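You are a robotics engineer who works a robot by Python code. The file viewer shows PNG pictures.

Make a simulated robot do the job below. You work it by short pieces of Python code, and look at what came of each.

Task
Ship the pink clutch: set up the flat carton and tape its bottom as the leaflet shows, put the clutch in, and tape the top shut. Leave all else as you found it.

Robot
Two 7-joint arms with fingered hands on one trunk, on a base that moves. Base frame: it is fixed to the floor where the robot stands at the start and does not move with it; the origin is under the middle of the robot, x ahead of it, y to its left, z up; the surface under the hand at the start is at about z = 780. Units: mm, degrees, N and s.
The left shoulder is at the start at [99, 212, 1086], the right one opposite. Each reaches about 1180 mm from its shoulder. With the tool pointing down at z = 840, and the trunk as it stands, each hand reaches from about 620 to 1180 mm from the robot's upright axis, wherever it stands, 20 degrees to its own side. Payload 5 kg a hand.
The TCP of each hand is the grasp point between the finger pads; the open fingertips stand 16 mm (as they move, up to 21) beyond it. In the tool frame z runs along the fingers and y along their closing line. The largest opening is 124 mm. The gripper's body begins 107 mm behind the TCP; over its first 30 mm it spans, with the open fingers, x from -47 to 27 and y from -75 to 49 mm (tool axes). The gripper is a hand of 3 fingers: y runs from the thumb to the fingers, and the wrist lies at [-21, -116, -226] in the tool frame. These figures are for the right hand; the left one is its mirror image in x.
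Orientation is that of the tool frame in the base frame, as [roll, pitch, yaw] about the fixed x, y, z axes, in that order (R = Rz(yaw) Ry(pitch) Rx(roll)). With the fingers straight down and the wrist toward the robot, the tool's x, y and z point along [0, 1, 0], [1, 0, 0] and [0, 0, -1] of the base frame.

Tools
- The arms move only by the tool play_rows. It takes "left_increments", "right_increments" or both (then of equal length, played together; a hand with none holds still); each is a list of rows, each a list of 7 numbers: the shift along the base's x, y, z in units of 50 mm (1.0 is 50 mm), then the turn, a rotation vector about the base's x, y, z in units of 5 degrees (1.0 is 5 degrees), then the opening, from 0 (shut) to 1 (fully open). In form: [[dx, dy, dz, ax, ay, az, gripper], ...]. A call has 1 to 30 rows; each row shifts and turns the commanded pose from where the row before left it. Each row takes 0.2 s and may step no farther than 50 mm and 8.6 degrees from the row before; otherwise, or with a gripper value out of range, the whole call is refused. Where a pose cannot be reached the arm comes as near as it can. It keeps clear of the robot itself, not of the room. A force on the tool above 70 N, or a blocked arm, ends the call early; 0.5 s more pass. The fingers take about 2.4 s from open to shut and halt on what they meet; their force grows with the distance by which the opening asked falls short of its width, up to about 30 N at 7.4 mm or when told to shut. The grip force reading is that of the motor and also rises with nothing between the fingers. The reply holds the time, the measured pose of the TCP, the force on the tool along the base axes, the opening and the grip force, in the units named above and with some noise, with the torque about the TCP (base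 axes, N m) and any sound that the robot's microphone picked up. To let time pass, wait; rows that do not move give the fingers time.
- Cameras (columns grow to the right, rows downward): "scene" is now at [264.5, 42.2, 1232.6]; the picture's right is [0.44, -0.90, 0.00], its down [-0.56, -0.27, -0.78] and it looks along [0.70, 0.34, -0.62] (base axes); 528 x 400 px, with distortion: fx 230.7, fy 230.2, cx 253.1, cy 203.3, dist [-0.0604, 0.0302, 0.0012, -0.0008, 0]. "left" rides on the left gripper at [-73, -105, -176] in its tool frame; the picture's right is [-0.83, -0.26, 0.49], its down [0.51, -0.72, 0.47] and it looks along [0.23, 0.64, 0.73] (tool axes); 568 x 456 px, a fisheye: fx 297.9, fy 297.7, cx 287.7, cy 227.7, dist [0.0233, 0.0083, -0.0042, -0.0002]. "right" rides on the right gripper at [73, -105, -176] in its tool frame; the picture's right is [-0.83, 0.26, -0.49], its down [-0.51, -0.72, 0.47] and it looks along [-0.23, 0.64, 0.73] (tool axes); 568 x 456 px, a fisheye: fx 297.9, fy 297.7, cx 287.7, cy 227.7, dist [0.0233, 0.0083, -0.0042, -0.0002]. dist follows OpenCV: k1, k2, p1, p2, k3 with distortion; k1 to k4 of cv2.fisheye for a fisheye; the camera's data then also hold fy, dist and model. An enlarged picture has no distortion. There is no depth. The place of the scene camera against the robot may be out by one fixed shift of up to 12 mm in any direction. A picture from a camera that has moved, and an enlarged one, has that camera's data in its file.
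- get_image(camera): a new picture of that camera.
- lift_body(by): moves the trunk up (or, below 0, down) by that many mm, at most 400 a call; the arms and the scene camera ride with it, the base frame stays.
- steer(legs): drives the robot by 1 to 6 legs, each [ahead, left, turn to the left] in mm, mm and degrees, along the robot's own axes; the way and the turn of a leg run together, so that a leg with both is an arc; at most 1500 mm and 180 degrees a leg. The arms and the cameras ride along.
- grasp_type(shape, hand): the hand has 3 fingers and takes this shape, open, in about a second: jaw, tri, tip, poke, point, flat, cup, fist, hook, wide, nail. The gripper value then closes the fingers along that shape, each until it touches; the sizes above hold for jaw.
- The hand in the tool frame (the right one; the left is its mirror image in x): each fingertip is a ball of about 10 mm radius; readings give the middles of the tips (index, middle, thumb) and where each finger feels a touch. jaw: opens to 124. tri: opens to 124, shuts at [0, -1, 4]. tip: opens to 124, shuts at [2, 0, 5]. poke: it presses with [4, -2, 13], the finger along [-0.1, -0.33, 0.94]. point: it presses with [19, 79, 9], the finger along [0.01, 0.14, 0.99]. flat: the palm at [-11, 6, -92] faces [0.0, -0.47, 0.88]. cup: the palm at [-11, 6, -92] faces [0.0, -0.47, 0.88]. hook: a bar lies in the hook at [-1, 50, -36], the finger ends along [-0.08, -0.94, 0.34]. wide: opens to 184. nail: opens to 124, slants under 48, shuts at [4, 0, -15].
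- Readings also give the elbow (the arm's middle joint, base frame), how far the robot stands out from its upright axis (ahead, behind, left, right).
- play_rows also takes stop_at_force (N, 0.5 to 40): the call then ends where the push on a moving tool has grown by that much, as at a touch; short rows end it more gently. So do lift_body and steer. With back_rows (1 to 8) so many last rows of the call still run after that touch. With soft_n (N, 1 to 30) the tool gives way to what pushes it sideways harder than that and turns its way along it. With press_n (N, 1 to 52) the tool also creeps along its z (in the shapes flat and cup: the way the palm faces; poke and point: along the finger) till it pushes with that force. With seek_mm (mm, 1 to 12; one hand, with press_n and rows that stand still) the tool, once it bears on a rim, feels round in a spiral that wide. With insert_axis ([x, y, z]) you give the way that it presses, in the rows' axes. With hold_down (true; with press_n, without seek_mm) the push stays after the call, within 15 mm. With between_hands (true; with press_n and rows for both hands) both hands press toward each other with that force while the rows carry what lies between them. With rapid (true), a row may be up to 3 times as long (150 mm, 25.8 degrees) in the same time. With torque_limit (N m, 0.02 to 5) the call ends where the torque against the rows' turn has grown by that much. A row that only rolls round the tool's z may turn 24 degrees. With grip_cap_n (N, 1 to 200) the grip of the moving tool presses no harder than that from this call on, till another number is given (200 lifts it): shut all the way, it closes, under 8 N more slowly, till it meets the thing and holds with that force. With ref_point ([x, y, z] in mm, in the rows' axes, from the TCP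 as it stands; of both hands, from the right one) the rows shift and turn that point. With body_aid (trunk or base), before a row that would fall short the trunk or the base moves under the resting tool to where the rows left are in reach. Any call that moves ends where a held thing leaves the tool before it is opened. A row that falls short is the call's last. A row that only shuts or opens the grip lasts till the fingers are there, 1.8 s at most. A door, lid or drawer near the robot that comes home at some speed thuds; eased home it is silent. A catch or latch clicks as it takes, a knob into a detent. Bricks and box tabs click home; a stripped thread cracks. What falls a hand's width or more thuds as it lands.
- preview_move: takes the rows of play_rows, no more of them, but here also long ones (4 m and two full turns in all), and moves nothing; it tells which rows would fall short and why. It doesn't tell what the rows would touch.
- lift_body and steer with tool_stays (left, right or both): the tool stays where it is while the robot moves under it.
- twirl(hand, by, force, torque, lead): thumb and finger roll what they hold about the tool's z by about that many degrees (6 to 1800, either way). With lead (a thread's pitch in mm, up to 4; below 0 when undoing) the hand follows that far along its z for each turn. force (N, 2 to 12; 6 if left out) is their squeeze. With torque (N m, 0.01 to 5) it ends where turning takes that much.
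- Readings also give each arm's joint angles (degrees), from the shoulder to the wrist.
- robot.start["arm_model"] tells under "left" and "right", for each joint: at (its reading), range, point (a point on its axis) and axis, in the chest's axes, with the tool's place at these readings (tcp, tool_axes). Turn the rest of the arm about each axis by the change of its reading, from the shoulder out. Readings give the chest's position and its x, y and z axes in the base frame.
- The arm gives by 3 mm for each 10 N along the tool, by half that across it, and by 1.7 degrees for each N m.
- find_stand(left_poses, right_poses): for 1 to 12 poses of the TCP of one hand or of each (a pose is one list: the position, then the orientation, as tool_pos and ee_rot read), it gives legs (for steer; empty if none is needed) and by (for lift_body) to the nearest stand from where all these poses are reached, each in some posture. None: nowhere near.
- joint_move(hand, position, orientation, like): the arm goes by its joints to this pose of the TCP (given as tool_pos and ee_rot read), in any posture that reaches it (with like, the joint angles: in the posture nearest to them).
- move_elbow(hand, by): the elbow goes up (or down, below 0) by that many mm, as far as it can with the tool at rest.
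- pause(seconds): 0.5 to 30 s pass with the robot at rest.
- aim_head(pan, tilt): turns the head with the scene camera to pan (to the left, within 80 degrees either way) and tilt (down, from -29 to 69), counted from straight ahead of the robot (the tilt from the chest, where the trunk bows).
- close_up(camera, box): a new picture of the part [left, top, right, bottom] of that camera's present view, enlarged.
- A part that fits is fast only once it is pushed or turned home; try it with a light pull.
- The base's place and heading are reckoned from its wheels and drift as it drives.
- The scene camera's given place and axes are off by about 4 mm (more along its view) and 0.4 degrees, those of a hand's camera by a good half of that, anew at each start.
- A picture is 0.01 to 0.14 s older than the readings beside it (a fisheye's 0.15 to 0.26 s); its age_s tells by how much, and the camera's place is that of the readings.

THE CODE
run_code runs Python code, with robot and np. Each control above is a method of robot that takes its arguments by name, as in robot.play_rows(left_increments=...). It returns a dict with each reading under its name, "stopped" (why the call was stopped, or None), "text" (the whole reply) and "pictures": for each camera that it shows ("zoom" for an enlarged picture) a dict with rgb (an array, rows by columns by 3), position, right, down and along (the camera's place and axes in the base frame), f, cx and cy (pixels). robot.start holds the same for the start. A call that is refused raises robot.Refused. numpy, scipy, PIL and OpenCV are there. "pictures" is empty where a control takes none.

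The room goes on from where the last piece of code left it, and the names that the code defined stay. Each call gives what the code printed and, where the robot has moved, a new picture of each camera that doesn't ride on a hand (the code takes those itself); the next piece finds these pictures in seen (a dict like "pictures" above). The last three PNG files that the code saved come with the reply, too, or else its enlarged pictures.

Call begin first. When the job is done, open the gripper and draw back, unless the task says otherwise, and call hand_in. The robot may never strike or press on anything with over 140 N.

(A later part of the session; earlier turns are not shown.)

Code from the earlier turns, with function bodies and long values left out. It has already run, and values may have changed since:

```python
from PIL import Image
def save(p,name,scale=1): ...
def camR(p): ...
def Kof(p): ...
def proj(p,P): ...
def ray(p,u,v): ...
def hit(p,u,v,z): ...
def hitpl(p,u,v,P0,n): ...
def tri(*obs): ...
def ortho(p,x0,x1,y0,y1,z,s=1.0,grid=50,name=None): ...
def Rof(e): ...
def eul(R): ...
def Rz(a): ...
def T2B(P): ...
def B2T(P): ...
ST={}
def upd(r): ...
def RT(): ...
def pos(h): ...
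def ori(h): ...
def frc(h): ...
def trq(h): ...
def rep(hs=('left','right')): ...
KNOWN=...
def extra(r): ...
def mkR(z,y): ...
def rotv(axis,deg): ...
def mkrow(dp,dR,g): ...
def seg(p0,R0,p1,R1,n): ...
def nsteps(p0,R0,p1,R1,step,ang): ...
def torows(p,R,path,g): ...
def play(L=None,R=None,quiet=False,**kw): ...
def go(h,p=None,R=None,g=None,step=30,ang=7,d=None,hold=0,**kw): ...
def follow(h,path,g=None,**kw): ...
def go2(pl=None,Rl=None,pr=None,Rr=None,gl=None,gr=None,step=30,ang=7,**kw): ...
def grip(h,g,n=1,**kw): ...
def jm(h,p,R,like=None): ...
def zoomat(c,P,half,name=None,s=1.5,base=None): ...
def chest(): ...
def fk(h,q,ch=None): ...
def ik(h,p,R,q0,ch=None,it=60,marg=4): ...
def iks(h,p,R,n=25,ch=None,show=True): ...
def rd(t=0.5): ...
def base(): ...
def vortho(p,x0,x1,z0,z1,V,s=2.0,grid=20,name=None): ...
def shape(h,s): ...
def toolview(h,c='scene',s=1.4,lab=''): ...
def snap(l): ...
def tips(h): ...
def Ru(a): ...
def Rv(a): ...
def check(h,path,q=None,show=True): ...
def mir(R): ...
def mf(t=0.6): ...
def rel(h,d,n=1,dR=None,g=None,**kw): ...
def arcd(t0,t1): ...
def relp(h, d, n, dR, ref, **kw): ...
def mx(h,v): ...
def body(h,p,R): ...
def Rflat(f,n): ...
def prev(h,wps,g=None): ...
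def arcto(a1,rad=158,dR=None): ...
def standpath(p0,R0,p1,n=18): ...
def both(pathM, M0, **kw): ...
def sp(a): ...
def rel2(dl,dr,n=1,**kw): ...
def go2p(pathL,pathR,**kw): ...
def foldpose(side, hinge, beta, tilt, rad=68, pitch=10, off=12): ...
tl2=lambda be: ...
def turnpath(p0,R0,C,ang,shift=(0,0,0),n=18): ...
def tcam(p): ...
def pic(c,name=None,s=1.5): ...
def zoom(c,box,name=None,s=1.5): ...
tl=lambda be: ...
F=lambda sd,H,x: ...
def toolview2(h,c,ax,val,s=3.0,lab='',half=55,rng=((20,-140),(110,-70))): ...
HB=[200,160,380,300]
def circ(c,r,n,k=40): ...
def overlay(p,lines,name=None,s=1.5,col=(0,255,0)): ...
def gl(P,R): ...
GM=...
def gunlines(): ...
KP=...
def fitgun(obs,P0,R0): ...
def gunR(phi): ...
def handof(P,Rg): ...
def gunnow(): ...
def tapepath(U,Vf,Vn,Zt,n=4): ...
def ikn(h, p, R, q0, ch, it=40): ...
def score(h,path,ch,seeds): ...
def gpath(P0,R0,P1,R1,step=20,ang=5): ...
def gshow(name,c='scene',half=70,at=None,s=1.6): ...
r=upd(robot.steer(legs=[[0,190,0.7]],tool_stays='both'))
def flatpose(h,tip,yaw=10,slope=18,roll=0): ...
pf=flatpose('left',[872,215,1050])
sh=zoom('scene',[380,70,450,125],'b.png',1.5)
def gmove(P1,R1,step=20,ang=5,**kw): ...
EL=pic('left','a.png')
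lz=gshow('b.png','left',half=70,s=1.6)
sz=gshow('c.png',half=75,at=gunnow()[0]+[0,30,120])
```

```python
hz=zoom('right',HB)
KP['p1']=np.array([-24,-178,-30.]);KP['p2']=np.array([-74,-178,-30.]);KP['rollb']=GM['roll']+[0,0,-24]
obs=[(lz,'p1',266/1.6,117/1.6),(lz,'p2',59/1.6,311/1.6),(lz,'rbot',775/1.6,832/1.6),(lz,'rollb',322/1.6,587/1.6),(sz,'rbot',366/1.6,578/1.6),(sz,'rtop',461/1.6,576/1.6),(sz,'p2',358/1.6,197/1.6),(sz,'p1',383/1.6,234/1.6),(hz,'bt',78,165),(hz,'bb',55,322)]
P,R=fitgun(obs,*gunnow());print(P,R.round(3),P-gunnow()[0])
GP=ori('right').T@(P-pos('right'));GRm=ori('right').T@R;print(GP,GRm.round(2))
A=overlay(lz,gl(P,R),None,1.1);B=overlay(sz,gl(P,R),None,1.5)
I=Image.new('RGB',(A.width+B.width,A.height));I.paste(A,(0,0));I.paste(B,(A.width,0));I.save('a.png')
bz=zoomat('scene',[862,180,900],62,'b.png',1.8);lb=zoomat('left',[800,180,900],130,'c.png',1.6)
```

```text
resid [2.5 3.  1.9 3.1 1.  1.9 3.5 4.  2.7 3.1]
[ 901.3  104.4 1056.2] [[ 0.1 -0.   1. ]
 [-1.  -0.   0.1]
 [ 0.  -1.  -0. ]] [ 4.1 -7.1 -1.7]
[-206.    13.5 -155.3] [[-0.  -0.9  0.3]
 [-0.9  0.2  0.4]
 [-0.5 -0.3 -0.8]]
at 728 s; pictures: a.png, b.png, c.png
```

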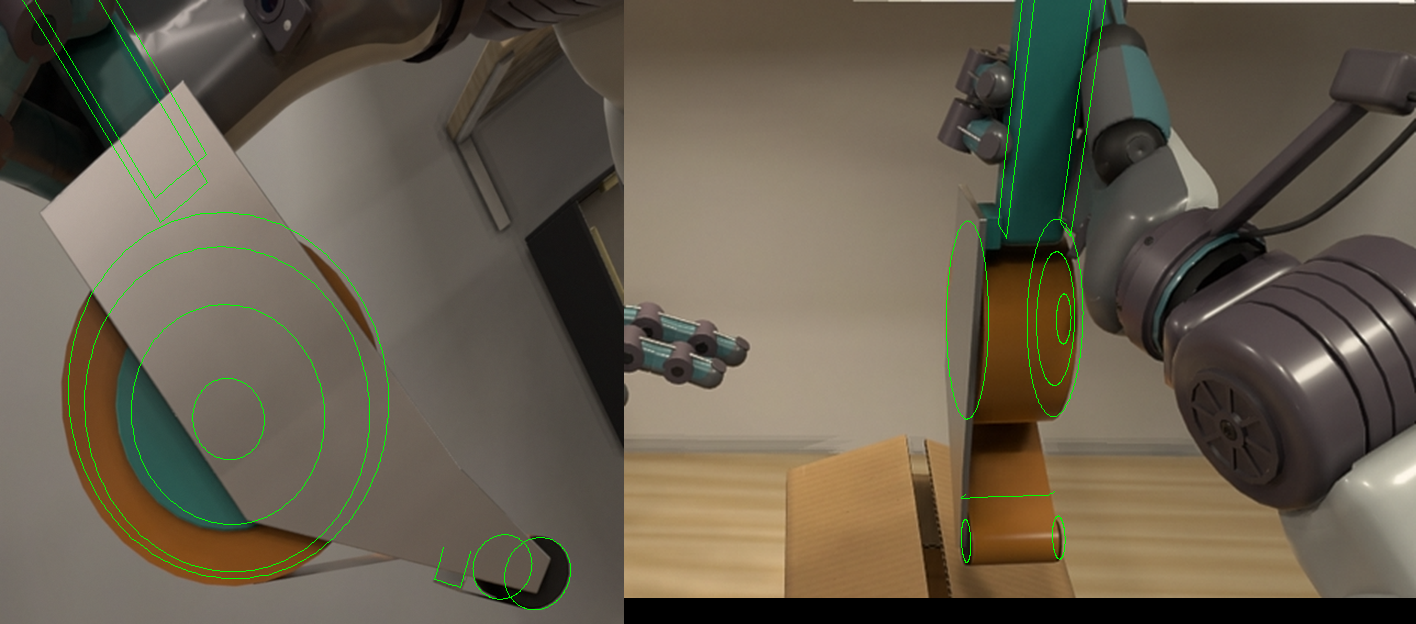

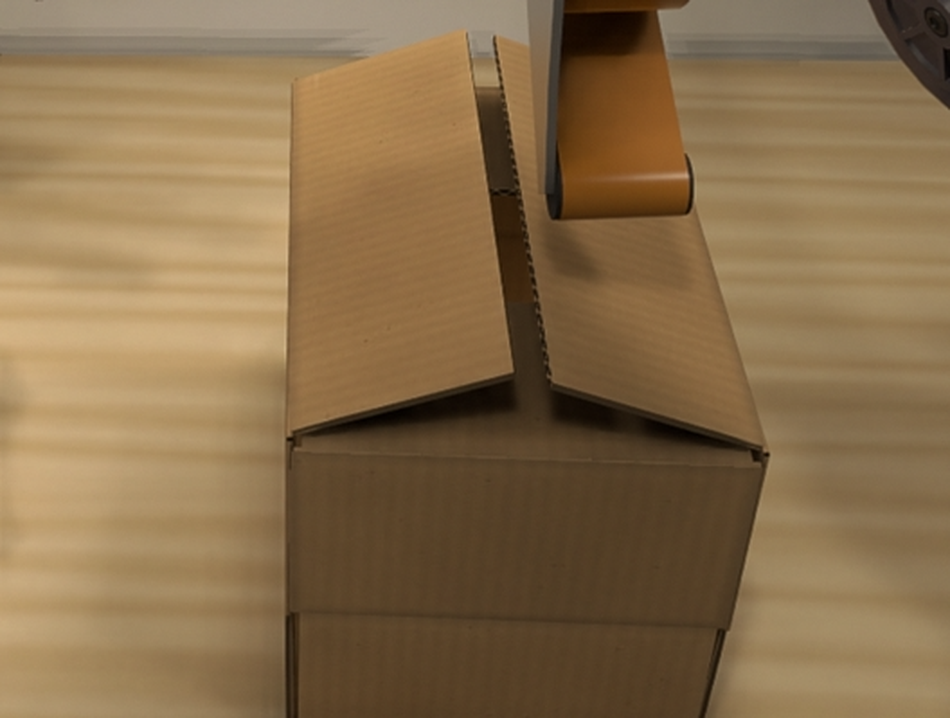

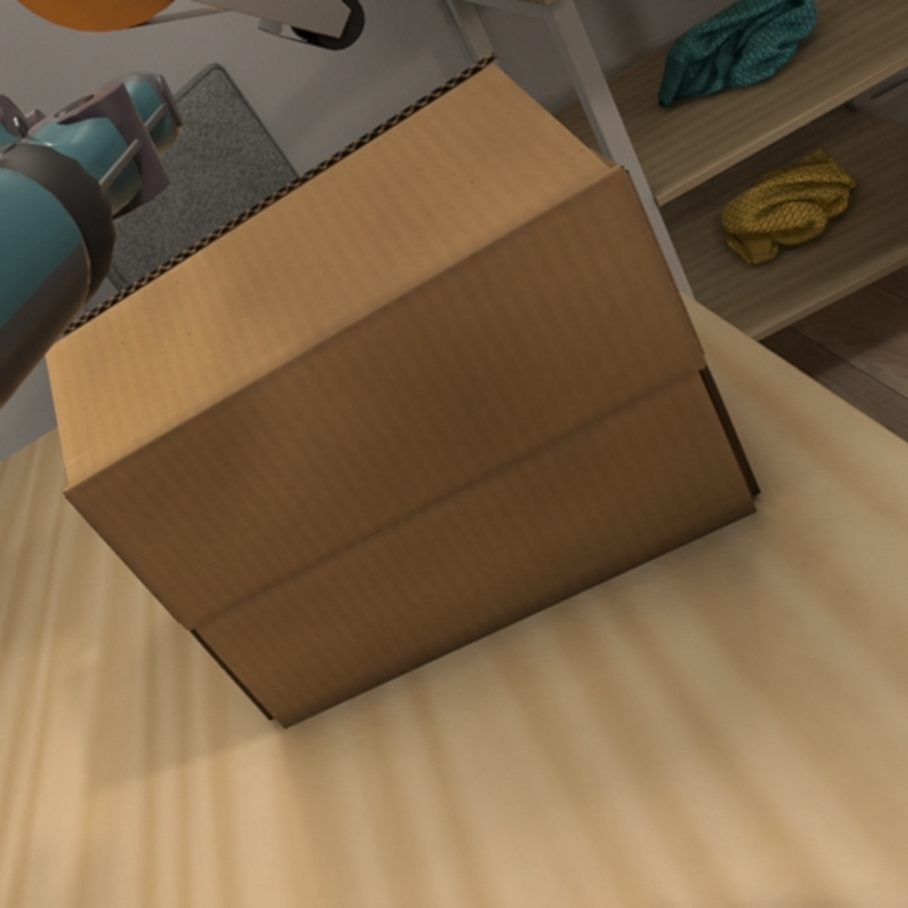

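```python
NL=tri((bz,286/1.8,438/1.8),(lb,627/1.6,169/1.6));FL=tri((bz,292/1.8,83/1.8),(lb,64/1.6,493/1.6));print(NL,FL)
print('tips',tri((bz,513/1.8,373/1.8),(lb,492/1.6,66/1.6)),tri((bz,467/1.8,32/1.8),(lb,48/1.6,350/1.6)))
print('NR',hit(bz,769/1.8,454/1.8,NL[0][2]),'NL',hit(bz,286/1.8,438/1.8,NL[0][2]))
print('bottom',hit(lb,756/1.6,511/1.6,780),hit(lb,285/1.6,727/1.6,780))
print('roller',tri((bz,553/1.8,189/1.8),(lb,339/1.6,22/1.6)),gunnow()[0])
ortho(bz,740,990,10,340,NL[0][2],2.6,20,'a.png');
```

```text
(array([773.8,  52.6, 972. ]), array([0.5, 0.5])) (array([778.9, 312.9, 970.2]), array([1.3, 1.3]))
tips (array([ 859.3,   56. , 1003.8]), array([1.3, 1.3])) (array([ 864.7,  307.1, 1002.7]), array([0.8, 0.8]))
NR [956.8  43.6 972. ] NL [774.   53.2 972. ]
bottom [776.8  56.  780. ] [779.8 308.8 780. ]
roller (array([ 875.6,  102.2, 1055.4]), array([1.3, 1.3])) [ 901.3  104.4 1056.2]
at 728 s; pictures: a.png
```

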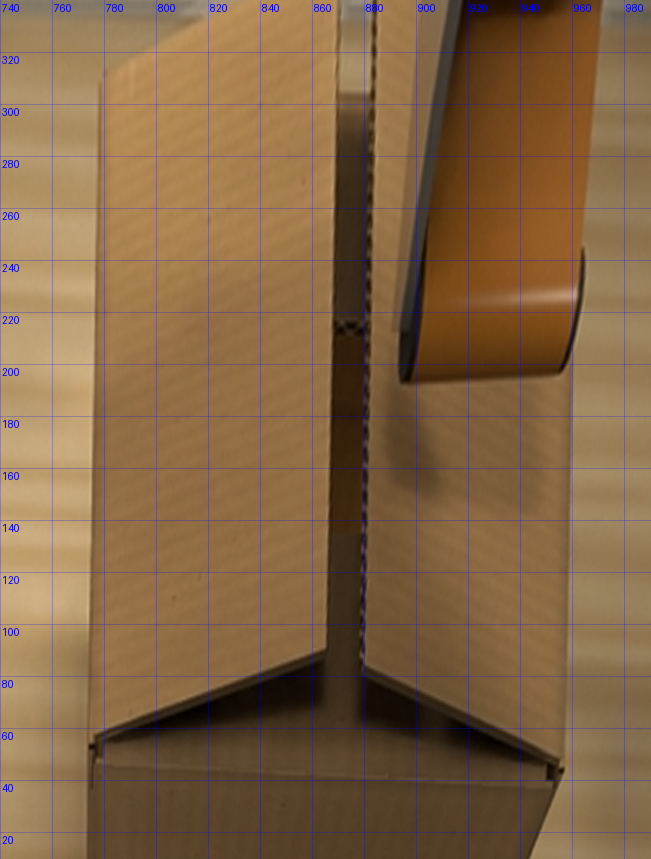

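```python
e1=zoom('left',[0,30,130,160],'a.png',1.4);e2=zoom('scene',[320,75,400,135],'b.png',1.5)
```

```text
at 728 s; pictures: a.png, b.png
```

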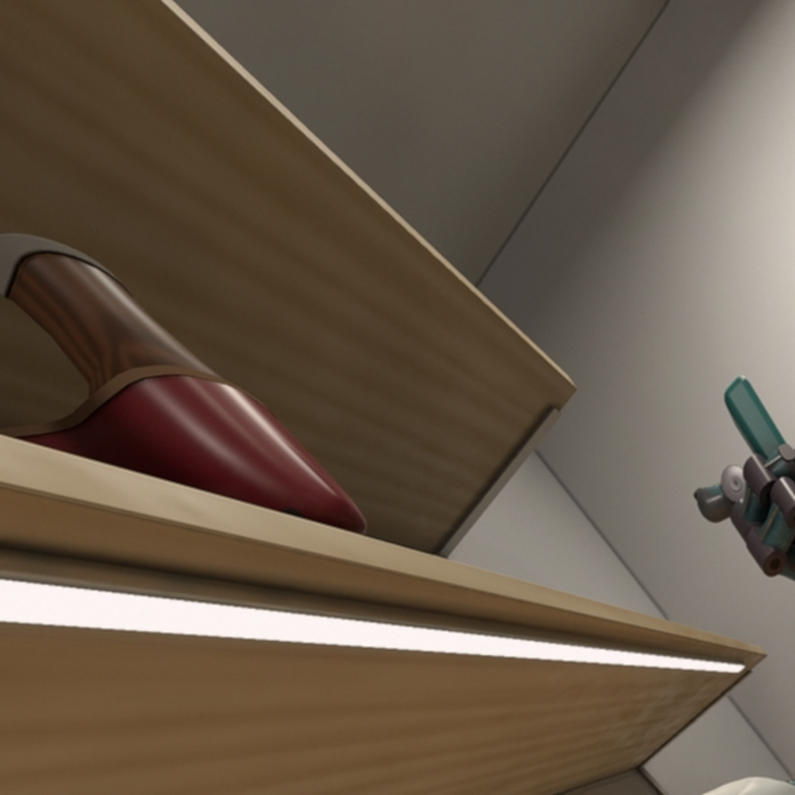

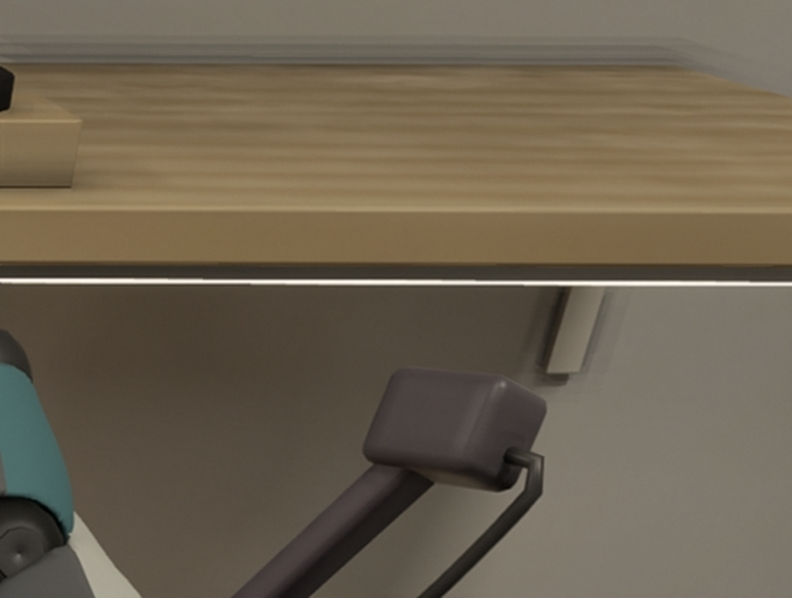

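```python
def line2(pa,a,pb,b1,b2):
    n=np.cross(ray(pb,*b1),ray(pb,*b2));return [hitpl(pa,*x,pb['position'],n) for x in a]
f=lambda *a:[(x/1.4,y/1.4) for x,y in a];g_=lambda x,y:(x/1.5,y/1.5)
print('front top',line2(e1,f((0,436),(400,545)),e2,g_(0,209),g_(790,212)))
print('front bottom',line2(e1,f((0,484),(400,568)),e2,g_(0,262),g_(790,265)))
print('led',line2(e1,f((0,620),(400,650)),e2,g_(0,283),g_(790,286)))
```

```text
front top [array([ 623.1,  318.5, 1314.5]), array([ 722.2,  316.6, 1314.4])]
front bottom [array([ 611.6,  318.5, 1299.1]), array([ 706.4,  315.1, 1299.3])]
led [array([ 607.9,  351.3, 1286.4]), array([ 712.4,  351.2, 1286. ])]
at 728 s; pictures: none, as the robot has not moved
```

```python
YAW=-2.0
def gR(phi): return Rz(YAW)@gunR(phi)
gmove([1060,130,1060],gR(5),quiet=True);gmove([1060,200,925],gR(10),quiet=True)
go('left',*flatpose('left',[876,215,1050],yaw=0,slope=19),quiet=True)
go('left',*flatpose('left',[877,215,1005],yaw=0,slope=19),step=8,quiet=True);print(mf(),tips('left'))
go('left',d=[0,0,-35],step=3,stop_at_force=10);print(mf(),tips('left'))
bz=zoomat('scene',[862,180,960],62,'b.png',1.8);pic('left','a.png');
```

```text
(array([0.4, 0.7, 2.6]), array([ 0.5,  0. , -4.1])) [[ 862.8  184.  1010.5]
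 [ 876.8  215.2 1009.6]
 [ 808.2  149.  1018.3]]
   >> left_touch: [[-16.0, 116.0, -23.5], [14.4, 129.4, -17.6], -]
   >> right_touch: [[11.8, -7.4, -50.9], [-12.9, -6.8, -61.5], [32.5, -2.4, -80.1]]
   >> left joints allow a turn about the tool's z of: [90.0, -40.0]
(array([-0.2, -0.2,  7. ]), array([ 0. , -0.4, -4. ])) [[861.6 183.6 981.4]
 [877.4 214.4 981.5]
 [806.7 149.2 988.5]]
at 740 s; pictures: scene, b.png, a.png
```

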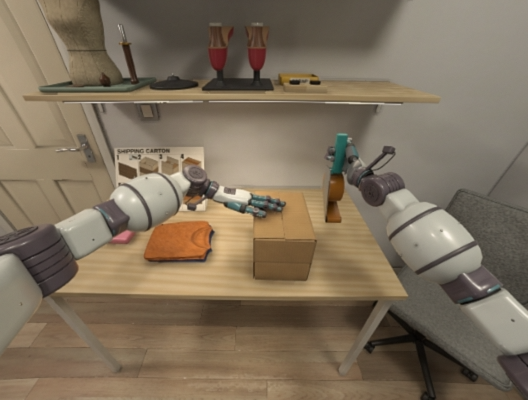

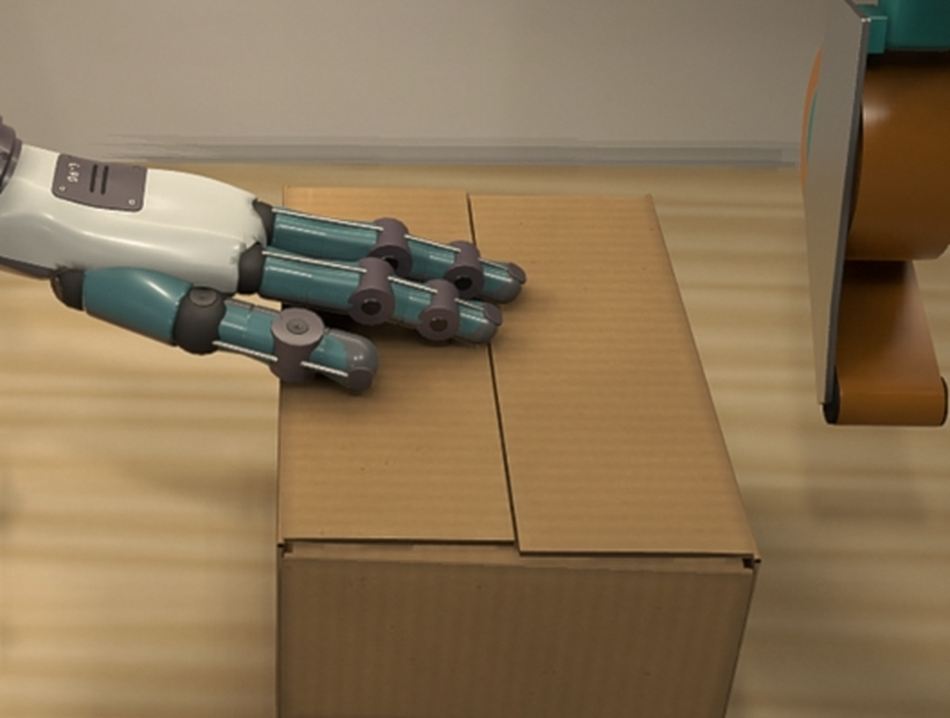

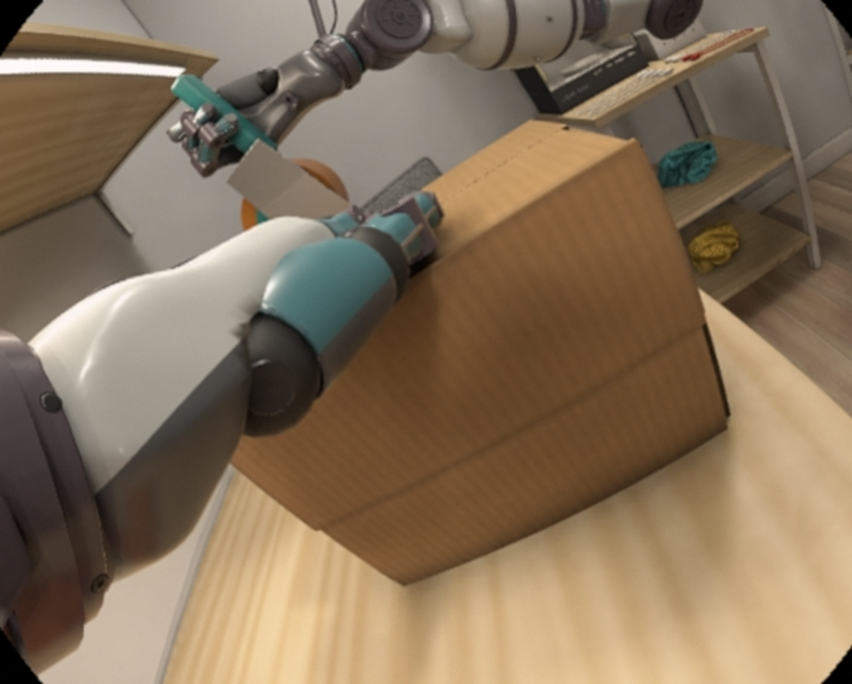

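```python
rel('left',[0,0,-3],2,quiet=True);print(mf(),tips('left'))
r=upd(robot.move_elbow(hand='right',by=90));rep('right');print(B2T(ST['right_elbow']))
BOX=dict(U=(774,962),V=(43,313),Z=975)
def armclear(h,q=None):
    P,Q,pts,ax=fk(h,ST[h+'_joint angles'] if q is None else q);w,e=pts[5],pts[3];d=(e-w)/np.linalg.norm(e-w);m=[]
    for t,rad in((0,55),(80,55),(150,80),(220,75),(300,55),(400,55),(480,60)):
        X=w+d*t;lo=np.array([BOX['U'][0],BOX['V'][0],780]);hi=np.array([BOX['U'][1],BOX['V'][1],BOX['Z']])
        m.append(min(np.linalg.norm(X-np.clip(X,lo,hi)),np.linalg.norm(X-np.clip(X,[0,-8,745],[1265,650,780])))-rad)
    return round(min(m))
P,R=gunnow()
pa=gpath(P,R,[1060,350,922],gR(10))+gpath([1060,350,922],gR(10),[871,345,922],gR(10))
q=ST['right_joint angles']
for p,Q in pa[::3]+pa[-1:]:
    q=ik('right',p,Q,q)[0];print(armclear('right',q),end=' ')
print(q.round());prev('right',pa[::2]+pa[-1:])
```

```text
(array([ 0.9, -0.5,  9.8]), array([ 1.4, -0.3, -4.4])) [[862.4 184.  980.6]
 [874.7 215.6 980.2]
 [807.  149.8 986.6]]
t 742.8 stopped: None
  right p [ 999.3  307.4 1152.3] z [-0.82, 0.53, 0.21] y [0.45, 0.83, -0.33] F [ 0.  -0.4 -4.7] T [0.14, 0.25, 0.04] gap 9.4 gf 30.0 q [76, 49, -53, 90, 21, -12, 159]
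[1326.4 -306.3 1090.1]
165 164 163 136 105 76 60 [ 87.  21. -55.  59.  19. -11. 151.]
every row is in reach
right fingertips at the last pose, as now bent (base frame): [[1380.0, 200.0, 1150.0], [1377.0, 191.0, 1125.0], [1452.0, 244.0, 1174.0]]
at 743 s; pictures: scene
```

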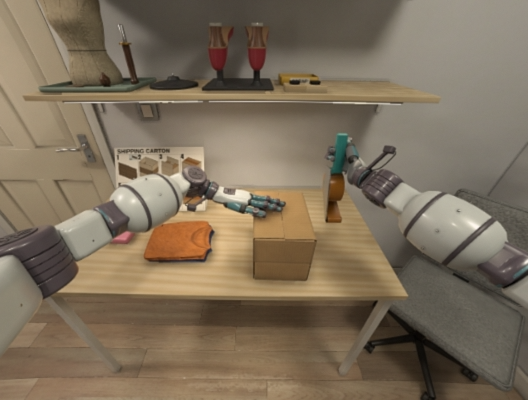

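```python
r=upd(robot.move_elbow(hand='right',by=-45));rep('right')
SF=np.array([870.5,308.]);SN=np.array([865.5,48.]);ZT=974
def seamU(V): return np.interp(V,[SN[1]-200,SF[1]+200],[SN[0]-200*5/260,SF[0]+200*5/260])
def gp(V,Z,phi): return handof([seamU(V),V,Z],gR(phi))
full=[handof([1060,350,922],gR(10)),gp(345,922,10),gp(318,922,10),gp(318,975,12),gp(306,986,12),gp(250,986,12),gp(200,986,10),gp(160,986,5),gp(120,986,-20),gp(90,986,-40),gp(55,986,-55),gp(36,974,-55),gp(36,920,-55),gp(30,905,-35),gp(20,900,-10)]
prev('right',full)
gmove([1060,350,922],gR(10),quiet=True);gmove([seamU(345),345,922],gR(10),step=12,stop_at_force=4);rep();print(armclear('right'),gunnow()[0])
sz=gshow('a.png',half=65,at=[870,300,1050]);pic('right','b.png');
```

```text
t 744.1 stopped: None
  right p [ 999.2  307.2 1152.2] z [-0.82, 0.53, 0.21] y [0.45, 0.83, -0.33] F [ 0.1 -0.1 -4.3] T [0.14, 0.24, -0.04] gap 9.4 gf 30.3 q [70, 45, -42, 90, 38, -15, 135]
every row is in reach
right fingertips at the last pose, as now bent (base frame): [[1254.0, -188.0, 1140.0], [1254.0, -188.0, 1113.0], [1322.0, -156.0, 1185.0]]
   >> left_touch: [[-16.2, 116.2, -22.6], [15.2, 128.0, -17.4], -]
   >> right_touch: [[10.9, -8.1, -51.1], [-12.8, -8.0, -61.3], [32.0, -2.9, -80.4]]
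   >> right joints allow a turn about the tool's z of: [90.0, -70.0]
t 754.7 stopped: None
  left p [765.4 200.2 906.5] z [0.4, -0.0, -0.92] y [0.92, -0.0, 0.4] F [0.2 0.3 9.5] T [0.12, -1.05, -0.05] gap 118.9 gf 0.1 q [92, 28, -75, 60, 130, -60, -79]
  right p [ 810.3  454.1 1147.3] z [-0.82, 0.54, 0.21] y [0.46, 0.82, -0.34] F [ 0.3 -0.  -3.9] T [0.17, 0.22, 0.0] gap 9.0 gf 30.0 q [82, 17, -43, 60, 31, -14, 127]
46 [870.3 344.5 921.2]
at 755 s; pictures: scene, a.png, b.png
```

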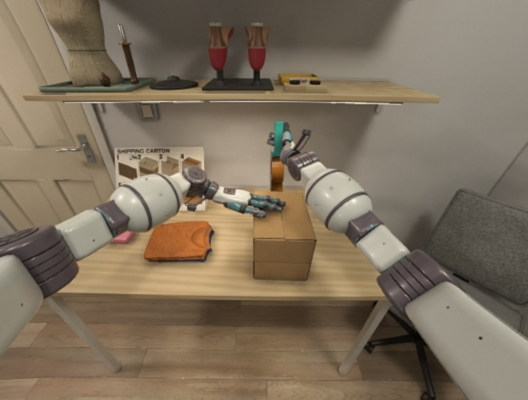

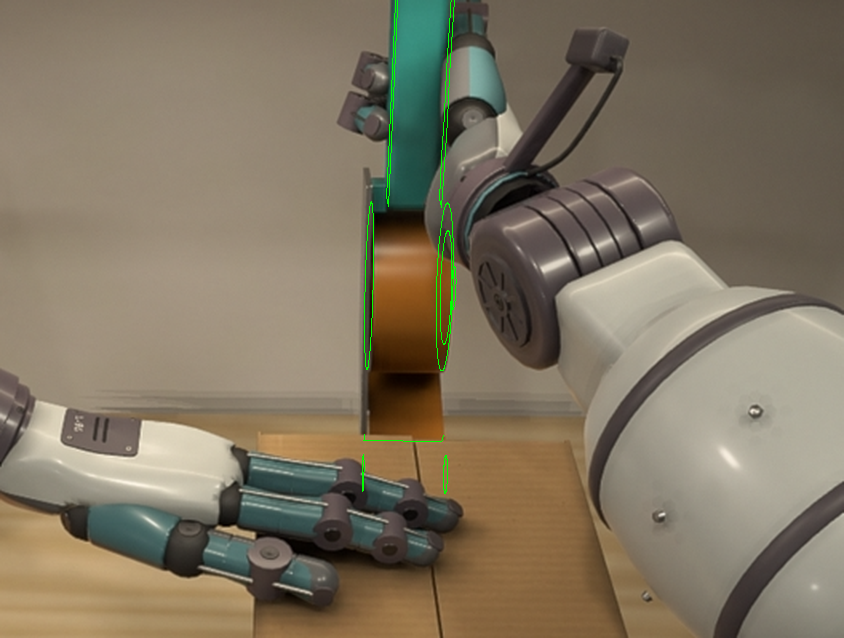

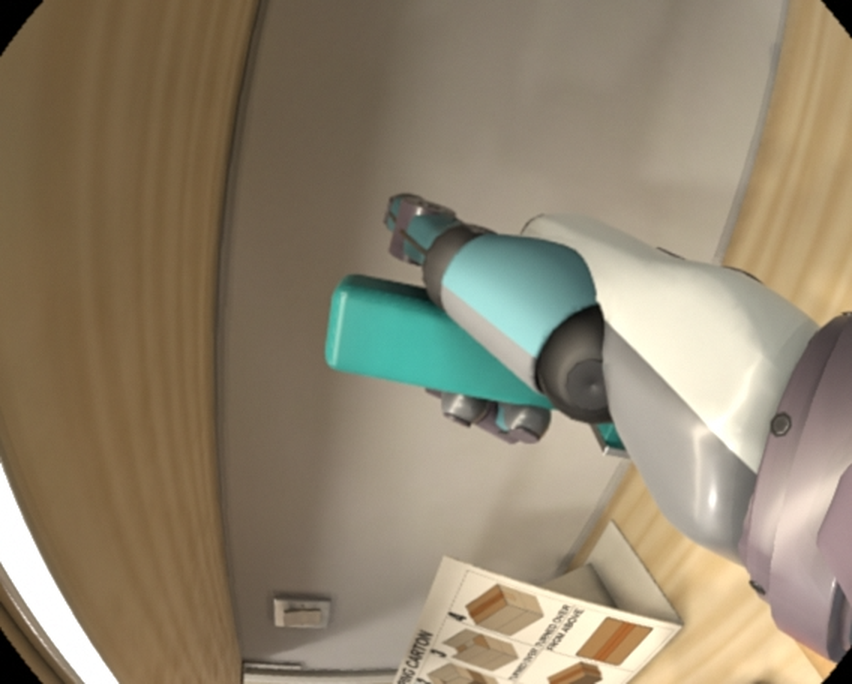

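```python
COM=np.array([-53,-108,-5.]);WG=np.array([0,0,-4.3])
def mean_wrench(n=3,t=0.5):
    F=[];T=[];Pp=[];FL=[]
    for i in range(n):
        r=rd(t);F.append(frc('right'));T.append(trq('right'));Pp.append(gunnow()[0]);FL.append(frc('left'))
        for l in r['text'].split('\n'):
            if 'sound' in l.lower() or 'heard' in l.lower() or 'mic' in l.lower(): print('   >>',l)
    return np.mean(F,0),np.mean(T,0),np.mean(Pp,0),np.mean(FL,0)
BIAS=[np.zeros(3),np.zeros(3)]
def gf(n=3,lab='',show=True):
    F,T,Pm,FL=mean_wrench(n);P,R=gunnow();p=pos('right')
    Fr=F-WG-BIAS[0];Tr=T-np.cross((P+R@COM-p)/1000,WG)-BIAS[1];r=(P-p)/1000
    A=np.array([[1/0.3,0],[0,1/0.3],[-r[2]/0.03,r[1]/0.03]]);b=np.array([Fr[1]/0.3,Fr[2]/0.3,Tr[0]/0.03]);x=np.linalg.lstsq(A,b,rcond=None)[0]
    phi=np.degrees(np.arctan2(-R[1,1],-R[2,1]))
    if show: print(lab,'roller',Pm,'phi %.1f'%phi,'Fv %.1f Fz %.1f'%tuple(x),'raw',Fr,'T',np.round(Tr,2).tolist(),'L',FL,'tips',np.round(np.array(ST['right_fingertips'])[:2,1:].ravel()).tolist())
    return x,Fr,Tr
def sounds(r):
    for l in r['text'].split('\n'):
        if not l.startswith(KNOWN) and '_touch' not in l and 'joints allow' not in l and 'mean force' not in l: print('   >>',l)
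def gstep(d,dphi=0,n=None,**kw):
    P,R=gunnow();n=n or max(1,int(np.ceil(max(np.linalg.norm(d)/4,abs(dphi)/2.5))))
    ax=Rz(YAW)@[1,0,0]
    r=rel('right',d,n,dR=rotv(ax,-dphi) if dphi else None,quiet=True,ref_point=(RT()@(P-pos('right'))).tolist(),**kw);sounds(r);return r
gstep([0,-14,2.5]);x,Fr,Tr=gf(6,'free');BIAS[1]=Tr.copy()
for i in range(12):
    gstep([0,-2,0]);x,Fr,Tr=gf(2)
    if x[0]>1.8: break
```

```text
free roller [872.2 330.9 925.6] phi 10.0 Fv -0.0 Fz 0.0 raw [-0.  -0.1  0.1] T [-0.01, -0.0, -0.01] L [ 0.  -0.7 10.3] tips [-10.0, -47.0, -10.0, -56.0]
 roller [872.1 327.8 925.3] phi 10.0 Fv 0.3 Fz 0.8 raw [ 0.1 -0.4  1.1] T [0.01, -0.04, -0.02] L [ 0.2 -0.5 10.1] tips [-10.0, -47.0, -10.0, -56.0]
 roller [872.1 326.2 924.3] phi 10.0 Fv -0.0 Fz 0.1 raw [-0.3  0.1  0.1] T [-0.02, -0.03, 0.02] L [ 0.  -0.2 10.2] tips [-10.0, -47.0, -10.0, -56.0]
 roller [870.6 324.2 924.9] phi 9.9 Fv 0.7 Fz 0.4 raw [0.5 0.5 0.6] T [0.14, 0.01, 0.02] L [ 0.4 -0.2 10.3] tips [-10.0, -47.0, -10.0, -56.0]
 roller [870.3 322.9 925. ] phi 10.0 Fv 1.4 Fz 0.2 raw [-0.2  1.6  0.1] T [0.29, -0.05, 0.1] L [-0.4 -0.6 10. ] tips [-10.0, -47.0, -10.0, -56.0]
 roller [869.1 321.7 924.2] phi 10.0 Fv 2.1 Fz 0.7 raw [0.3 2.3 0.6] T [0.38, -0.02, 0.1] L [ 0.8 -0.5  9.8] tips [-10.0, -47.0, -10.0, -56.0]
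at 767 s; pictures: scene
```

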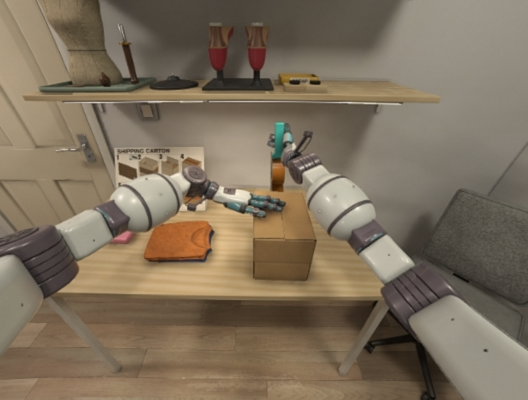

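```python
h0=zoom('right',HB)
for i in range(6):
    gstep([0,-2,0]);x,Fr,Tr=gf(2)
    if x[0]>3.8: break
h1=zoom('right',HB);Image.fromarray(np.hstack([h0['rgb'],h1['rgb']])).save('b.png')
sz=gshow('a.png',half=65,at=[870,250,1000])
```

```text
roller [871.7 320.2 924.1] phi 9.6 Fv 2.1 Fz -0.3 raw [ 0.8  2.1 -0.3] T [0.52, -0.06, 0.14] L [-0.  -0.6 10.5] tips [-10.0, -47.0, -10.0, -56.0]
 roller [870.2 318.8 924. ] phi 9.4 Fv 3.0 Fz 0.5 raw [-0.4  3.2  0.4] T [0.62, -0.03, 0.15] L [ 0.3 -0.6 10.9] tips [-10.0, -47.0, -10.0, -56.0]
 roller [870.9 317.5 923.8] phi 9.2 Fv 3.2 Fz 0.3 raw [0.3 3.  0.4] T [0.7, -0.04, 0.19] L [-0.4 -0.6 10. ] tips [-10.0, -47.0, -10.0, -58.0]
 roller [871.4 314.7 925.2] phi 9.4 Fv 3.2 Fz 0.6 raw [0.2 3.  0.7] T [0.65, 0.01, 0.13] L [-0.1 -0.3 10.1] tips [-11.0, -46.0, -10.0, -56.0]
 roller [871.  314.1 924.8] phi 9.4 Fv 3.2 Fz 0.4 raw [-0.1  3.4  0.3] T [0.66, -0.01, 0.17] L [ 0.  -1.1 10.7] tips [-11.0, -46.0, -10.0, -56.0]
 roller [871.  312.1 923.4] phi 9.4 Fv 3.2 Fz 0.2 raw [-0.3  3.1  0.2] T [0.7, -0.05, 0.18] L [ 0.1 -1.  10.4] tips [-11.0, -46.0, -10.0, -56.0]
at 777 s; pictures: scene, b.png, a.png
```

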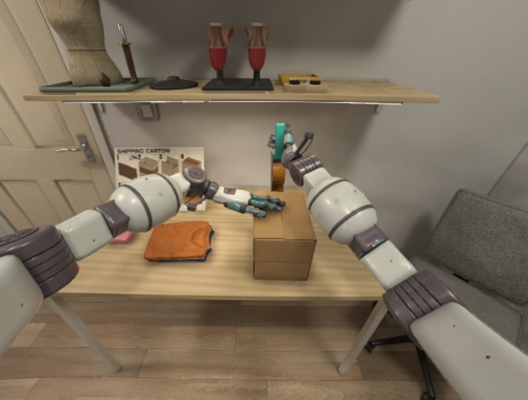

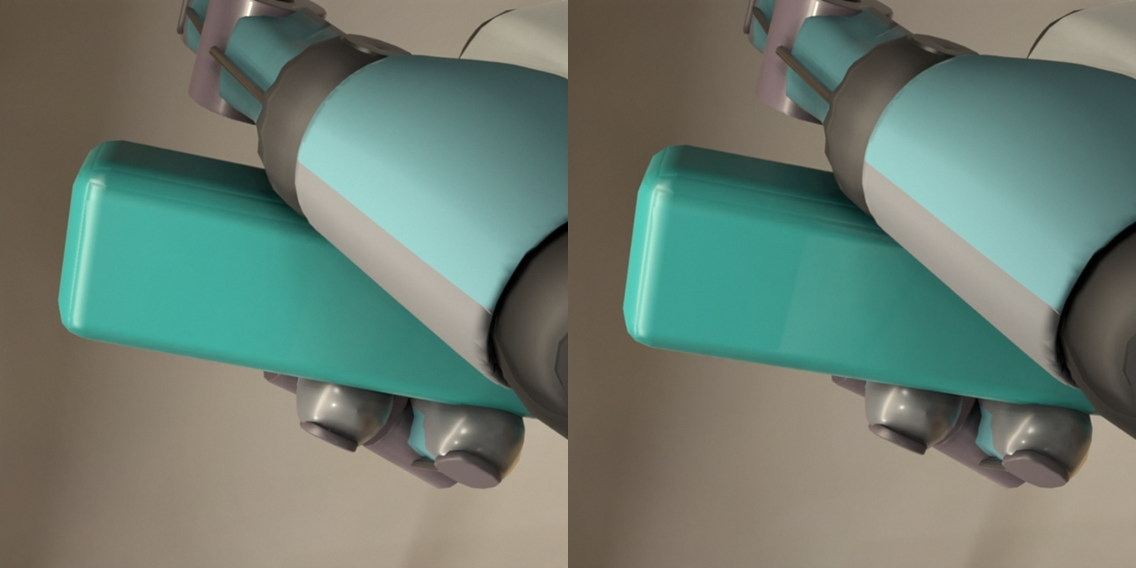

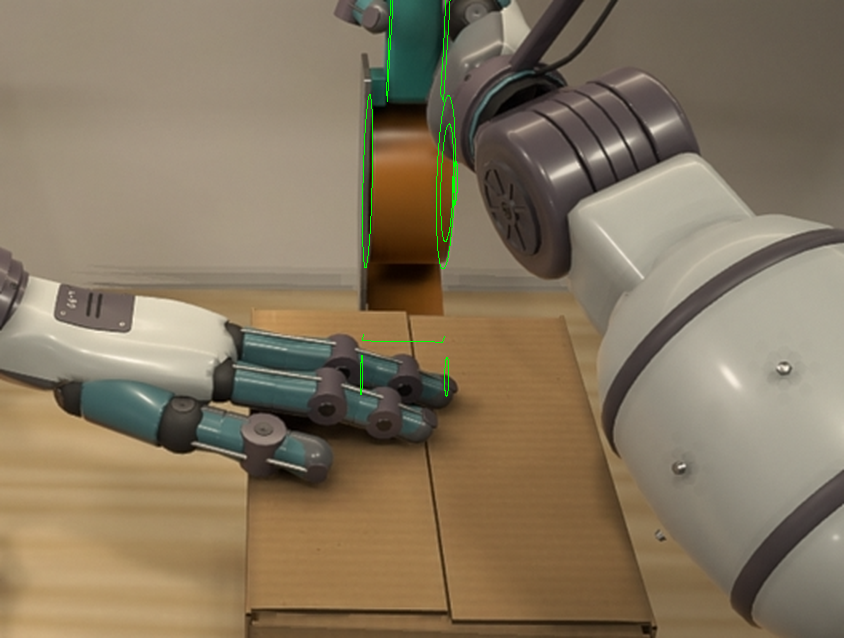

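```python
gstep([0,1.5,0]);gf(3)
for i in range(4):
    gstep([0,0,3]);x,Fr,Tr=gf(4)
h2=zoom('right',HB);Image.fromarray(np.hstack([h1['rgb'],h2['rgb']])).save('b.png')
sz=gshow('a.png',half=45,at=[870,300,1000])
```

```text
roller [871.2 312.  923.5] phi 9.4 Fv 2.9 Fz 0.2 raw [0.4 3.1 0.1] T [0.63, 0.0, 0.15] L [ 0.5 -0.2 10.9] tips [-11.0, -46.0, -10.0, -56.0]
 roller [870.6 311.6 925.6] phi 9.4 Fv 2.6 Fz 0.1 raw [-0.5  2.7  0. ] T [0.59, -0.04, 0.17] L [-0.2  0.  10.9] tips [-11.0, -46.0, -10.0, -56.0]
 roller [871.  312.1 930. ] phi 9.6 Fv 2.3 Fz -0.1 raw [-0.2  2.5 -0.2] T [0.53, -0.03, 0.16] L [ 0.3 -0.3  9.8] tips [-11.0, -46.0, -10.0, -56.0]
 roller [870.9 313.4 932.4] phi 9.6 Fv 2.5 Fz 0.3 raw [0.6 2.4 0.3] T [0.53, -0.03, 0.15] L [-0.1 -0.1  9.6] tips [-11.0, -46.0, -10.0, -56.0]
 roller [869.6 311.7 936.6] phi 9.6 Fv 2.3 Fz 0.0 raw [-0.4  2.2  0.1] T [0.52, -0.02, 0.13] L [ 0.  -0.  10.8] tips [-11.0, -46.0, -10.0, -56.0]
at 790 s; pictures: scene, b.png, a.png
```

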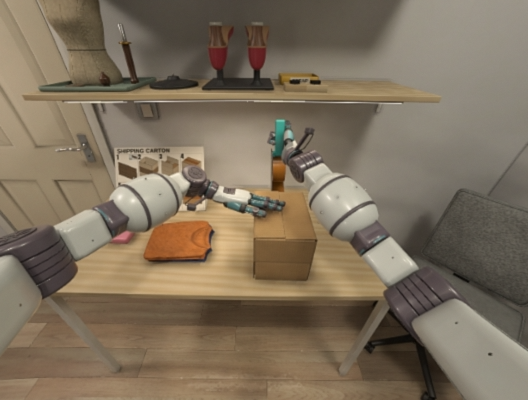

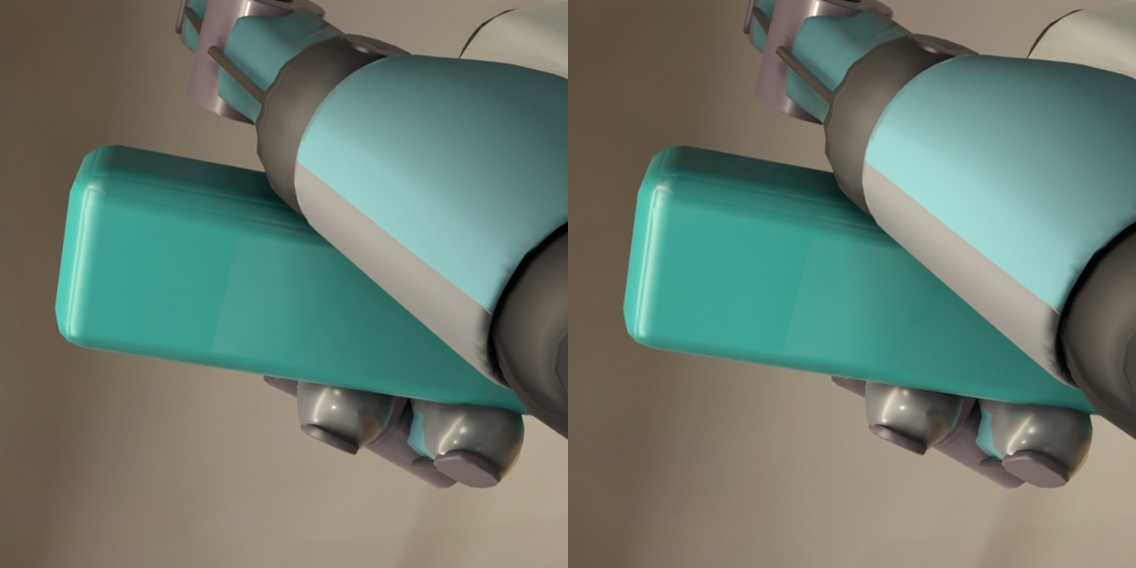

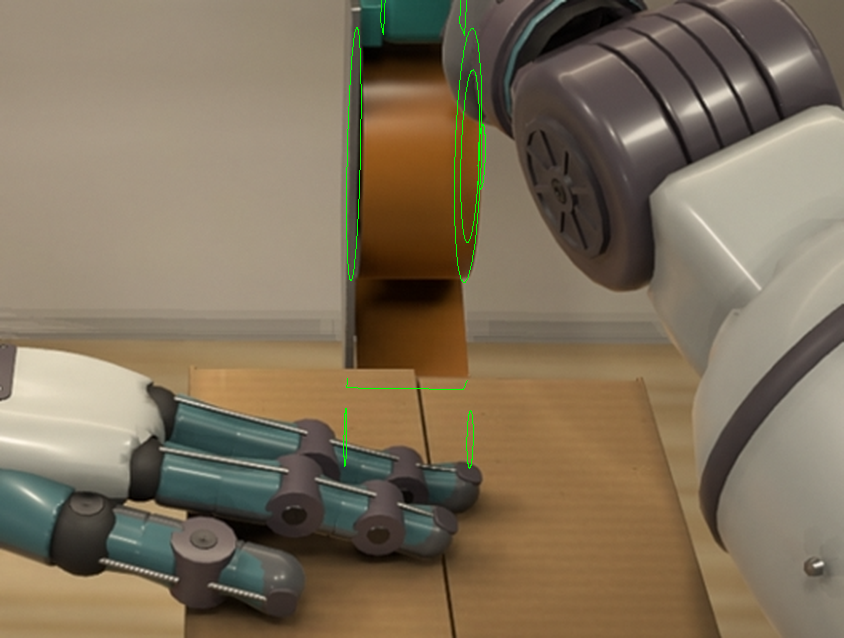

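```python
for i in range(6):
    gstep([0,-0.3,6]);x,Fr,Tr=gf(3)
sz=zoomat('scene',[870,310,980],40,'a.png',1.8)
```

```text
roller [870.1 311.7 941.9] phi 9.6 Fv 2.6 Fz 0.6 raw [-0.3  2.7  0.6] T [0.5, 0.01, 0.13] L [ 0.1 -0.4  9.8] tips [-11.0, -46.0, -10.0, -56.0]
 roller [869.8 310.3 948. ] phi 9.7 Fv 2.5 Fz 0.5 raw [0.  2.3 0.6] T [0.52, -0.05, 0.16] L [-0.4 -0.6  9.2] tips [-11.0, -46.0, -10.0, -56.0]
 roller [870.  310.4 953.8] phi 9.7 Fv 2.6 Fz 0.8 raw [-0.2  2.7  0.7] T [0.51, -0.04, 0.13] L [-1.2 -0.2  9.9] tips [-11.0, -46.0, -10.0, -56.0]
 roller [870.1 309.1 960.7] phi 9.7 Fv 2.3 Fz 0.2 raw [0.5 2.4 0.1] T [0.5, -0.02, 0.13] L [ 0.6 -0.2  9.8] tips [-11.0, -46.0, -10.0, -56.0]
 roller [870.9 310.9 965.8] phi 9.7 Fv 2.3 Fz 0.2 raw [-0.5  2.5  0.1] T [0.51, -0.02, 0.14] L [-0.3  0.1  9.9] tips [-11.0, -46.0, -10.0, -56.0]
 roller [870.3 310.5 971.4] phi 9.7 Fv 2.1 Fz 0.2 raw [-0.1  2.   0.2] T [0.47, -0.03, 0.13] L [-0.5  0.1 10.1] tips [-11.0, -46.0, -10.0, -56.0]
at 805 s; pictures: scene, a.png
```

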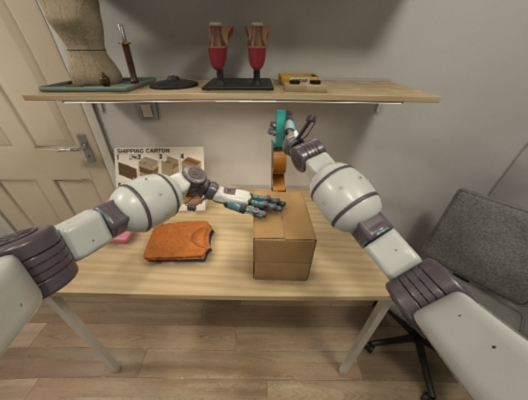

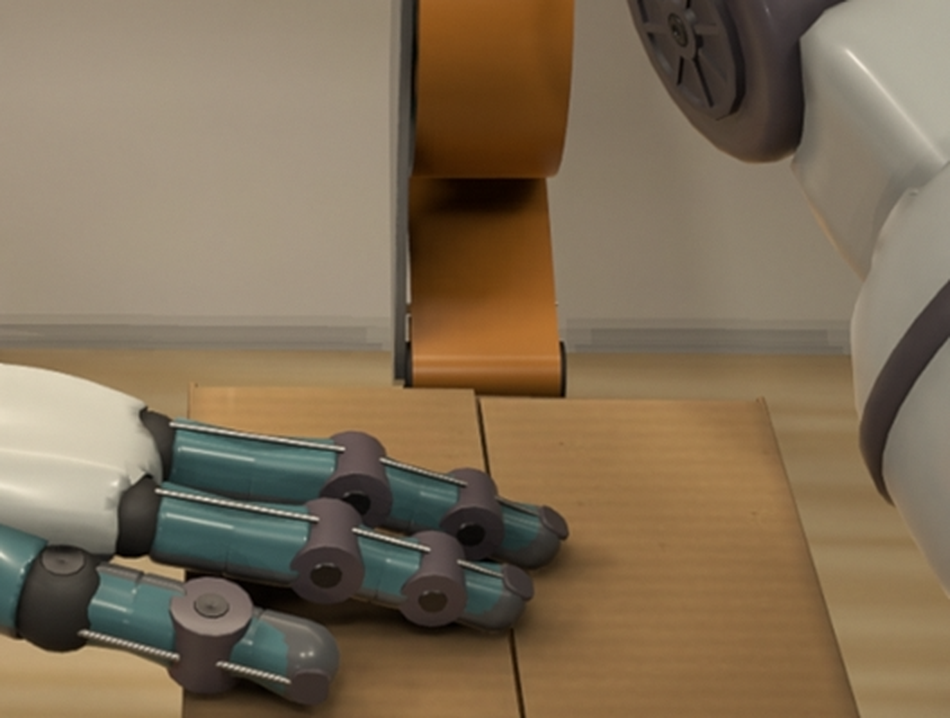

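```python
gstep([0,10,0]);gf(3)
gstep([0,6,0],8);gf(3)
gstep([0,0,16]);gf(3)
sz=zoomat('scene',[870,310,990],30,'a.png',1.8)
```

```text
roller [871.4 317.  973.1] phi 10.2 Fv 0.0 Fz 0.2 raw [-0.1  0.   0.2] T [-0.02, 0.0, 0.02] L [-0.2  0.4 10. ] tips [-11.0, -46.0, -11.0, -57.0]
 roller [871.3 323.6 973.1] phi 18.0 Fv -0.1 Fz 0.2 raw [ 0.1 -0.1  0.2] T [-0.05, 0.02, 0.02] L [-0.9 -0.4 10. ] tips [-11.0, -46.0, -11.0, -57.0]
 roller [871.  323.  990.7] phi 18.0 Fv 0.1 Fz 0.4 raw [ 0.2 -0.1  0.5] T [-0.03, -0.01, -0.01] L [-0.4 -0.4  9.9] tips [-11.0, -46.0, -11.0, -57.0]
at 813 s; pictures: scene, a.png
```

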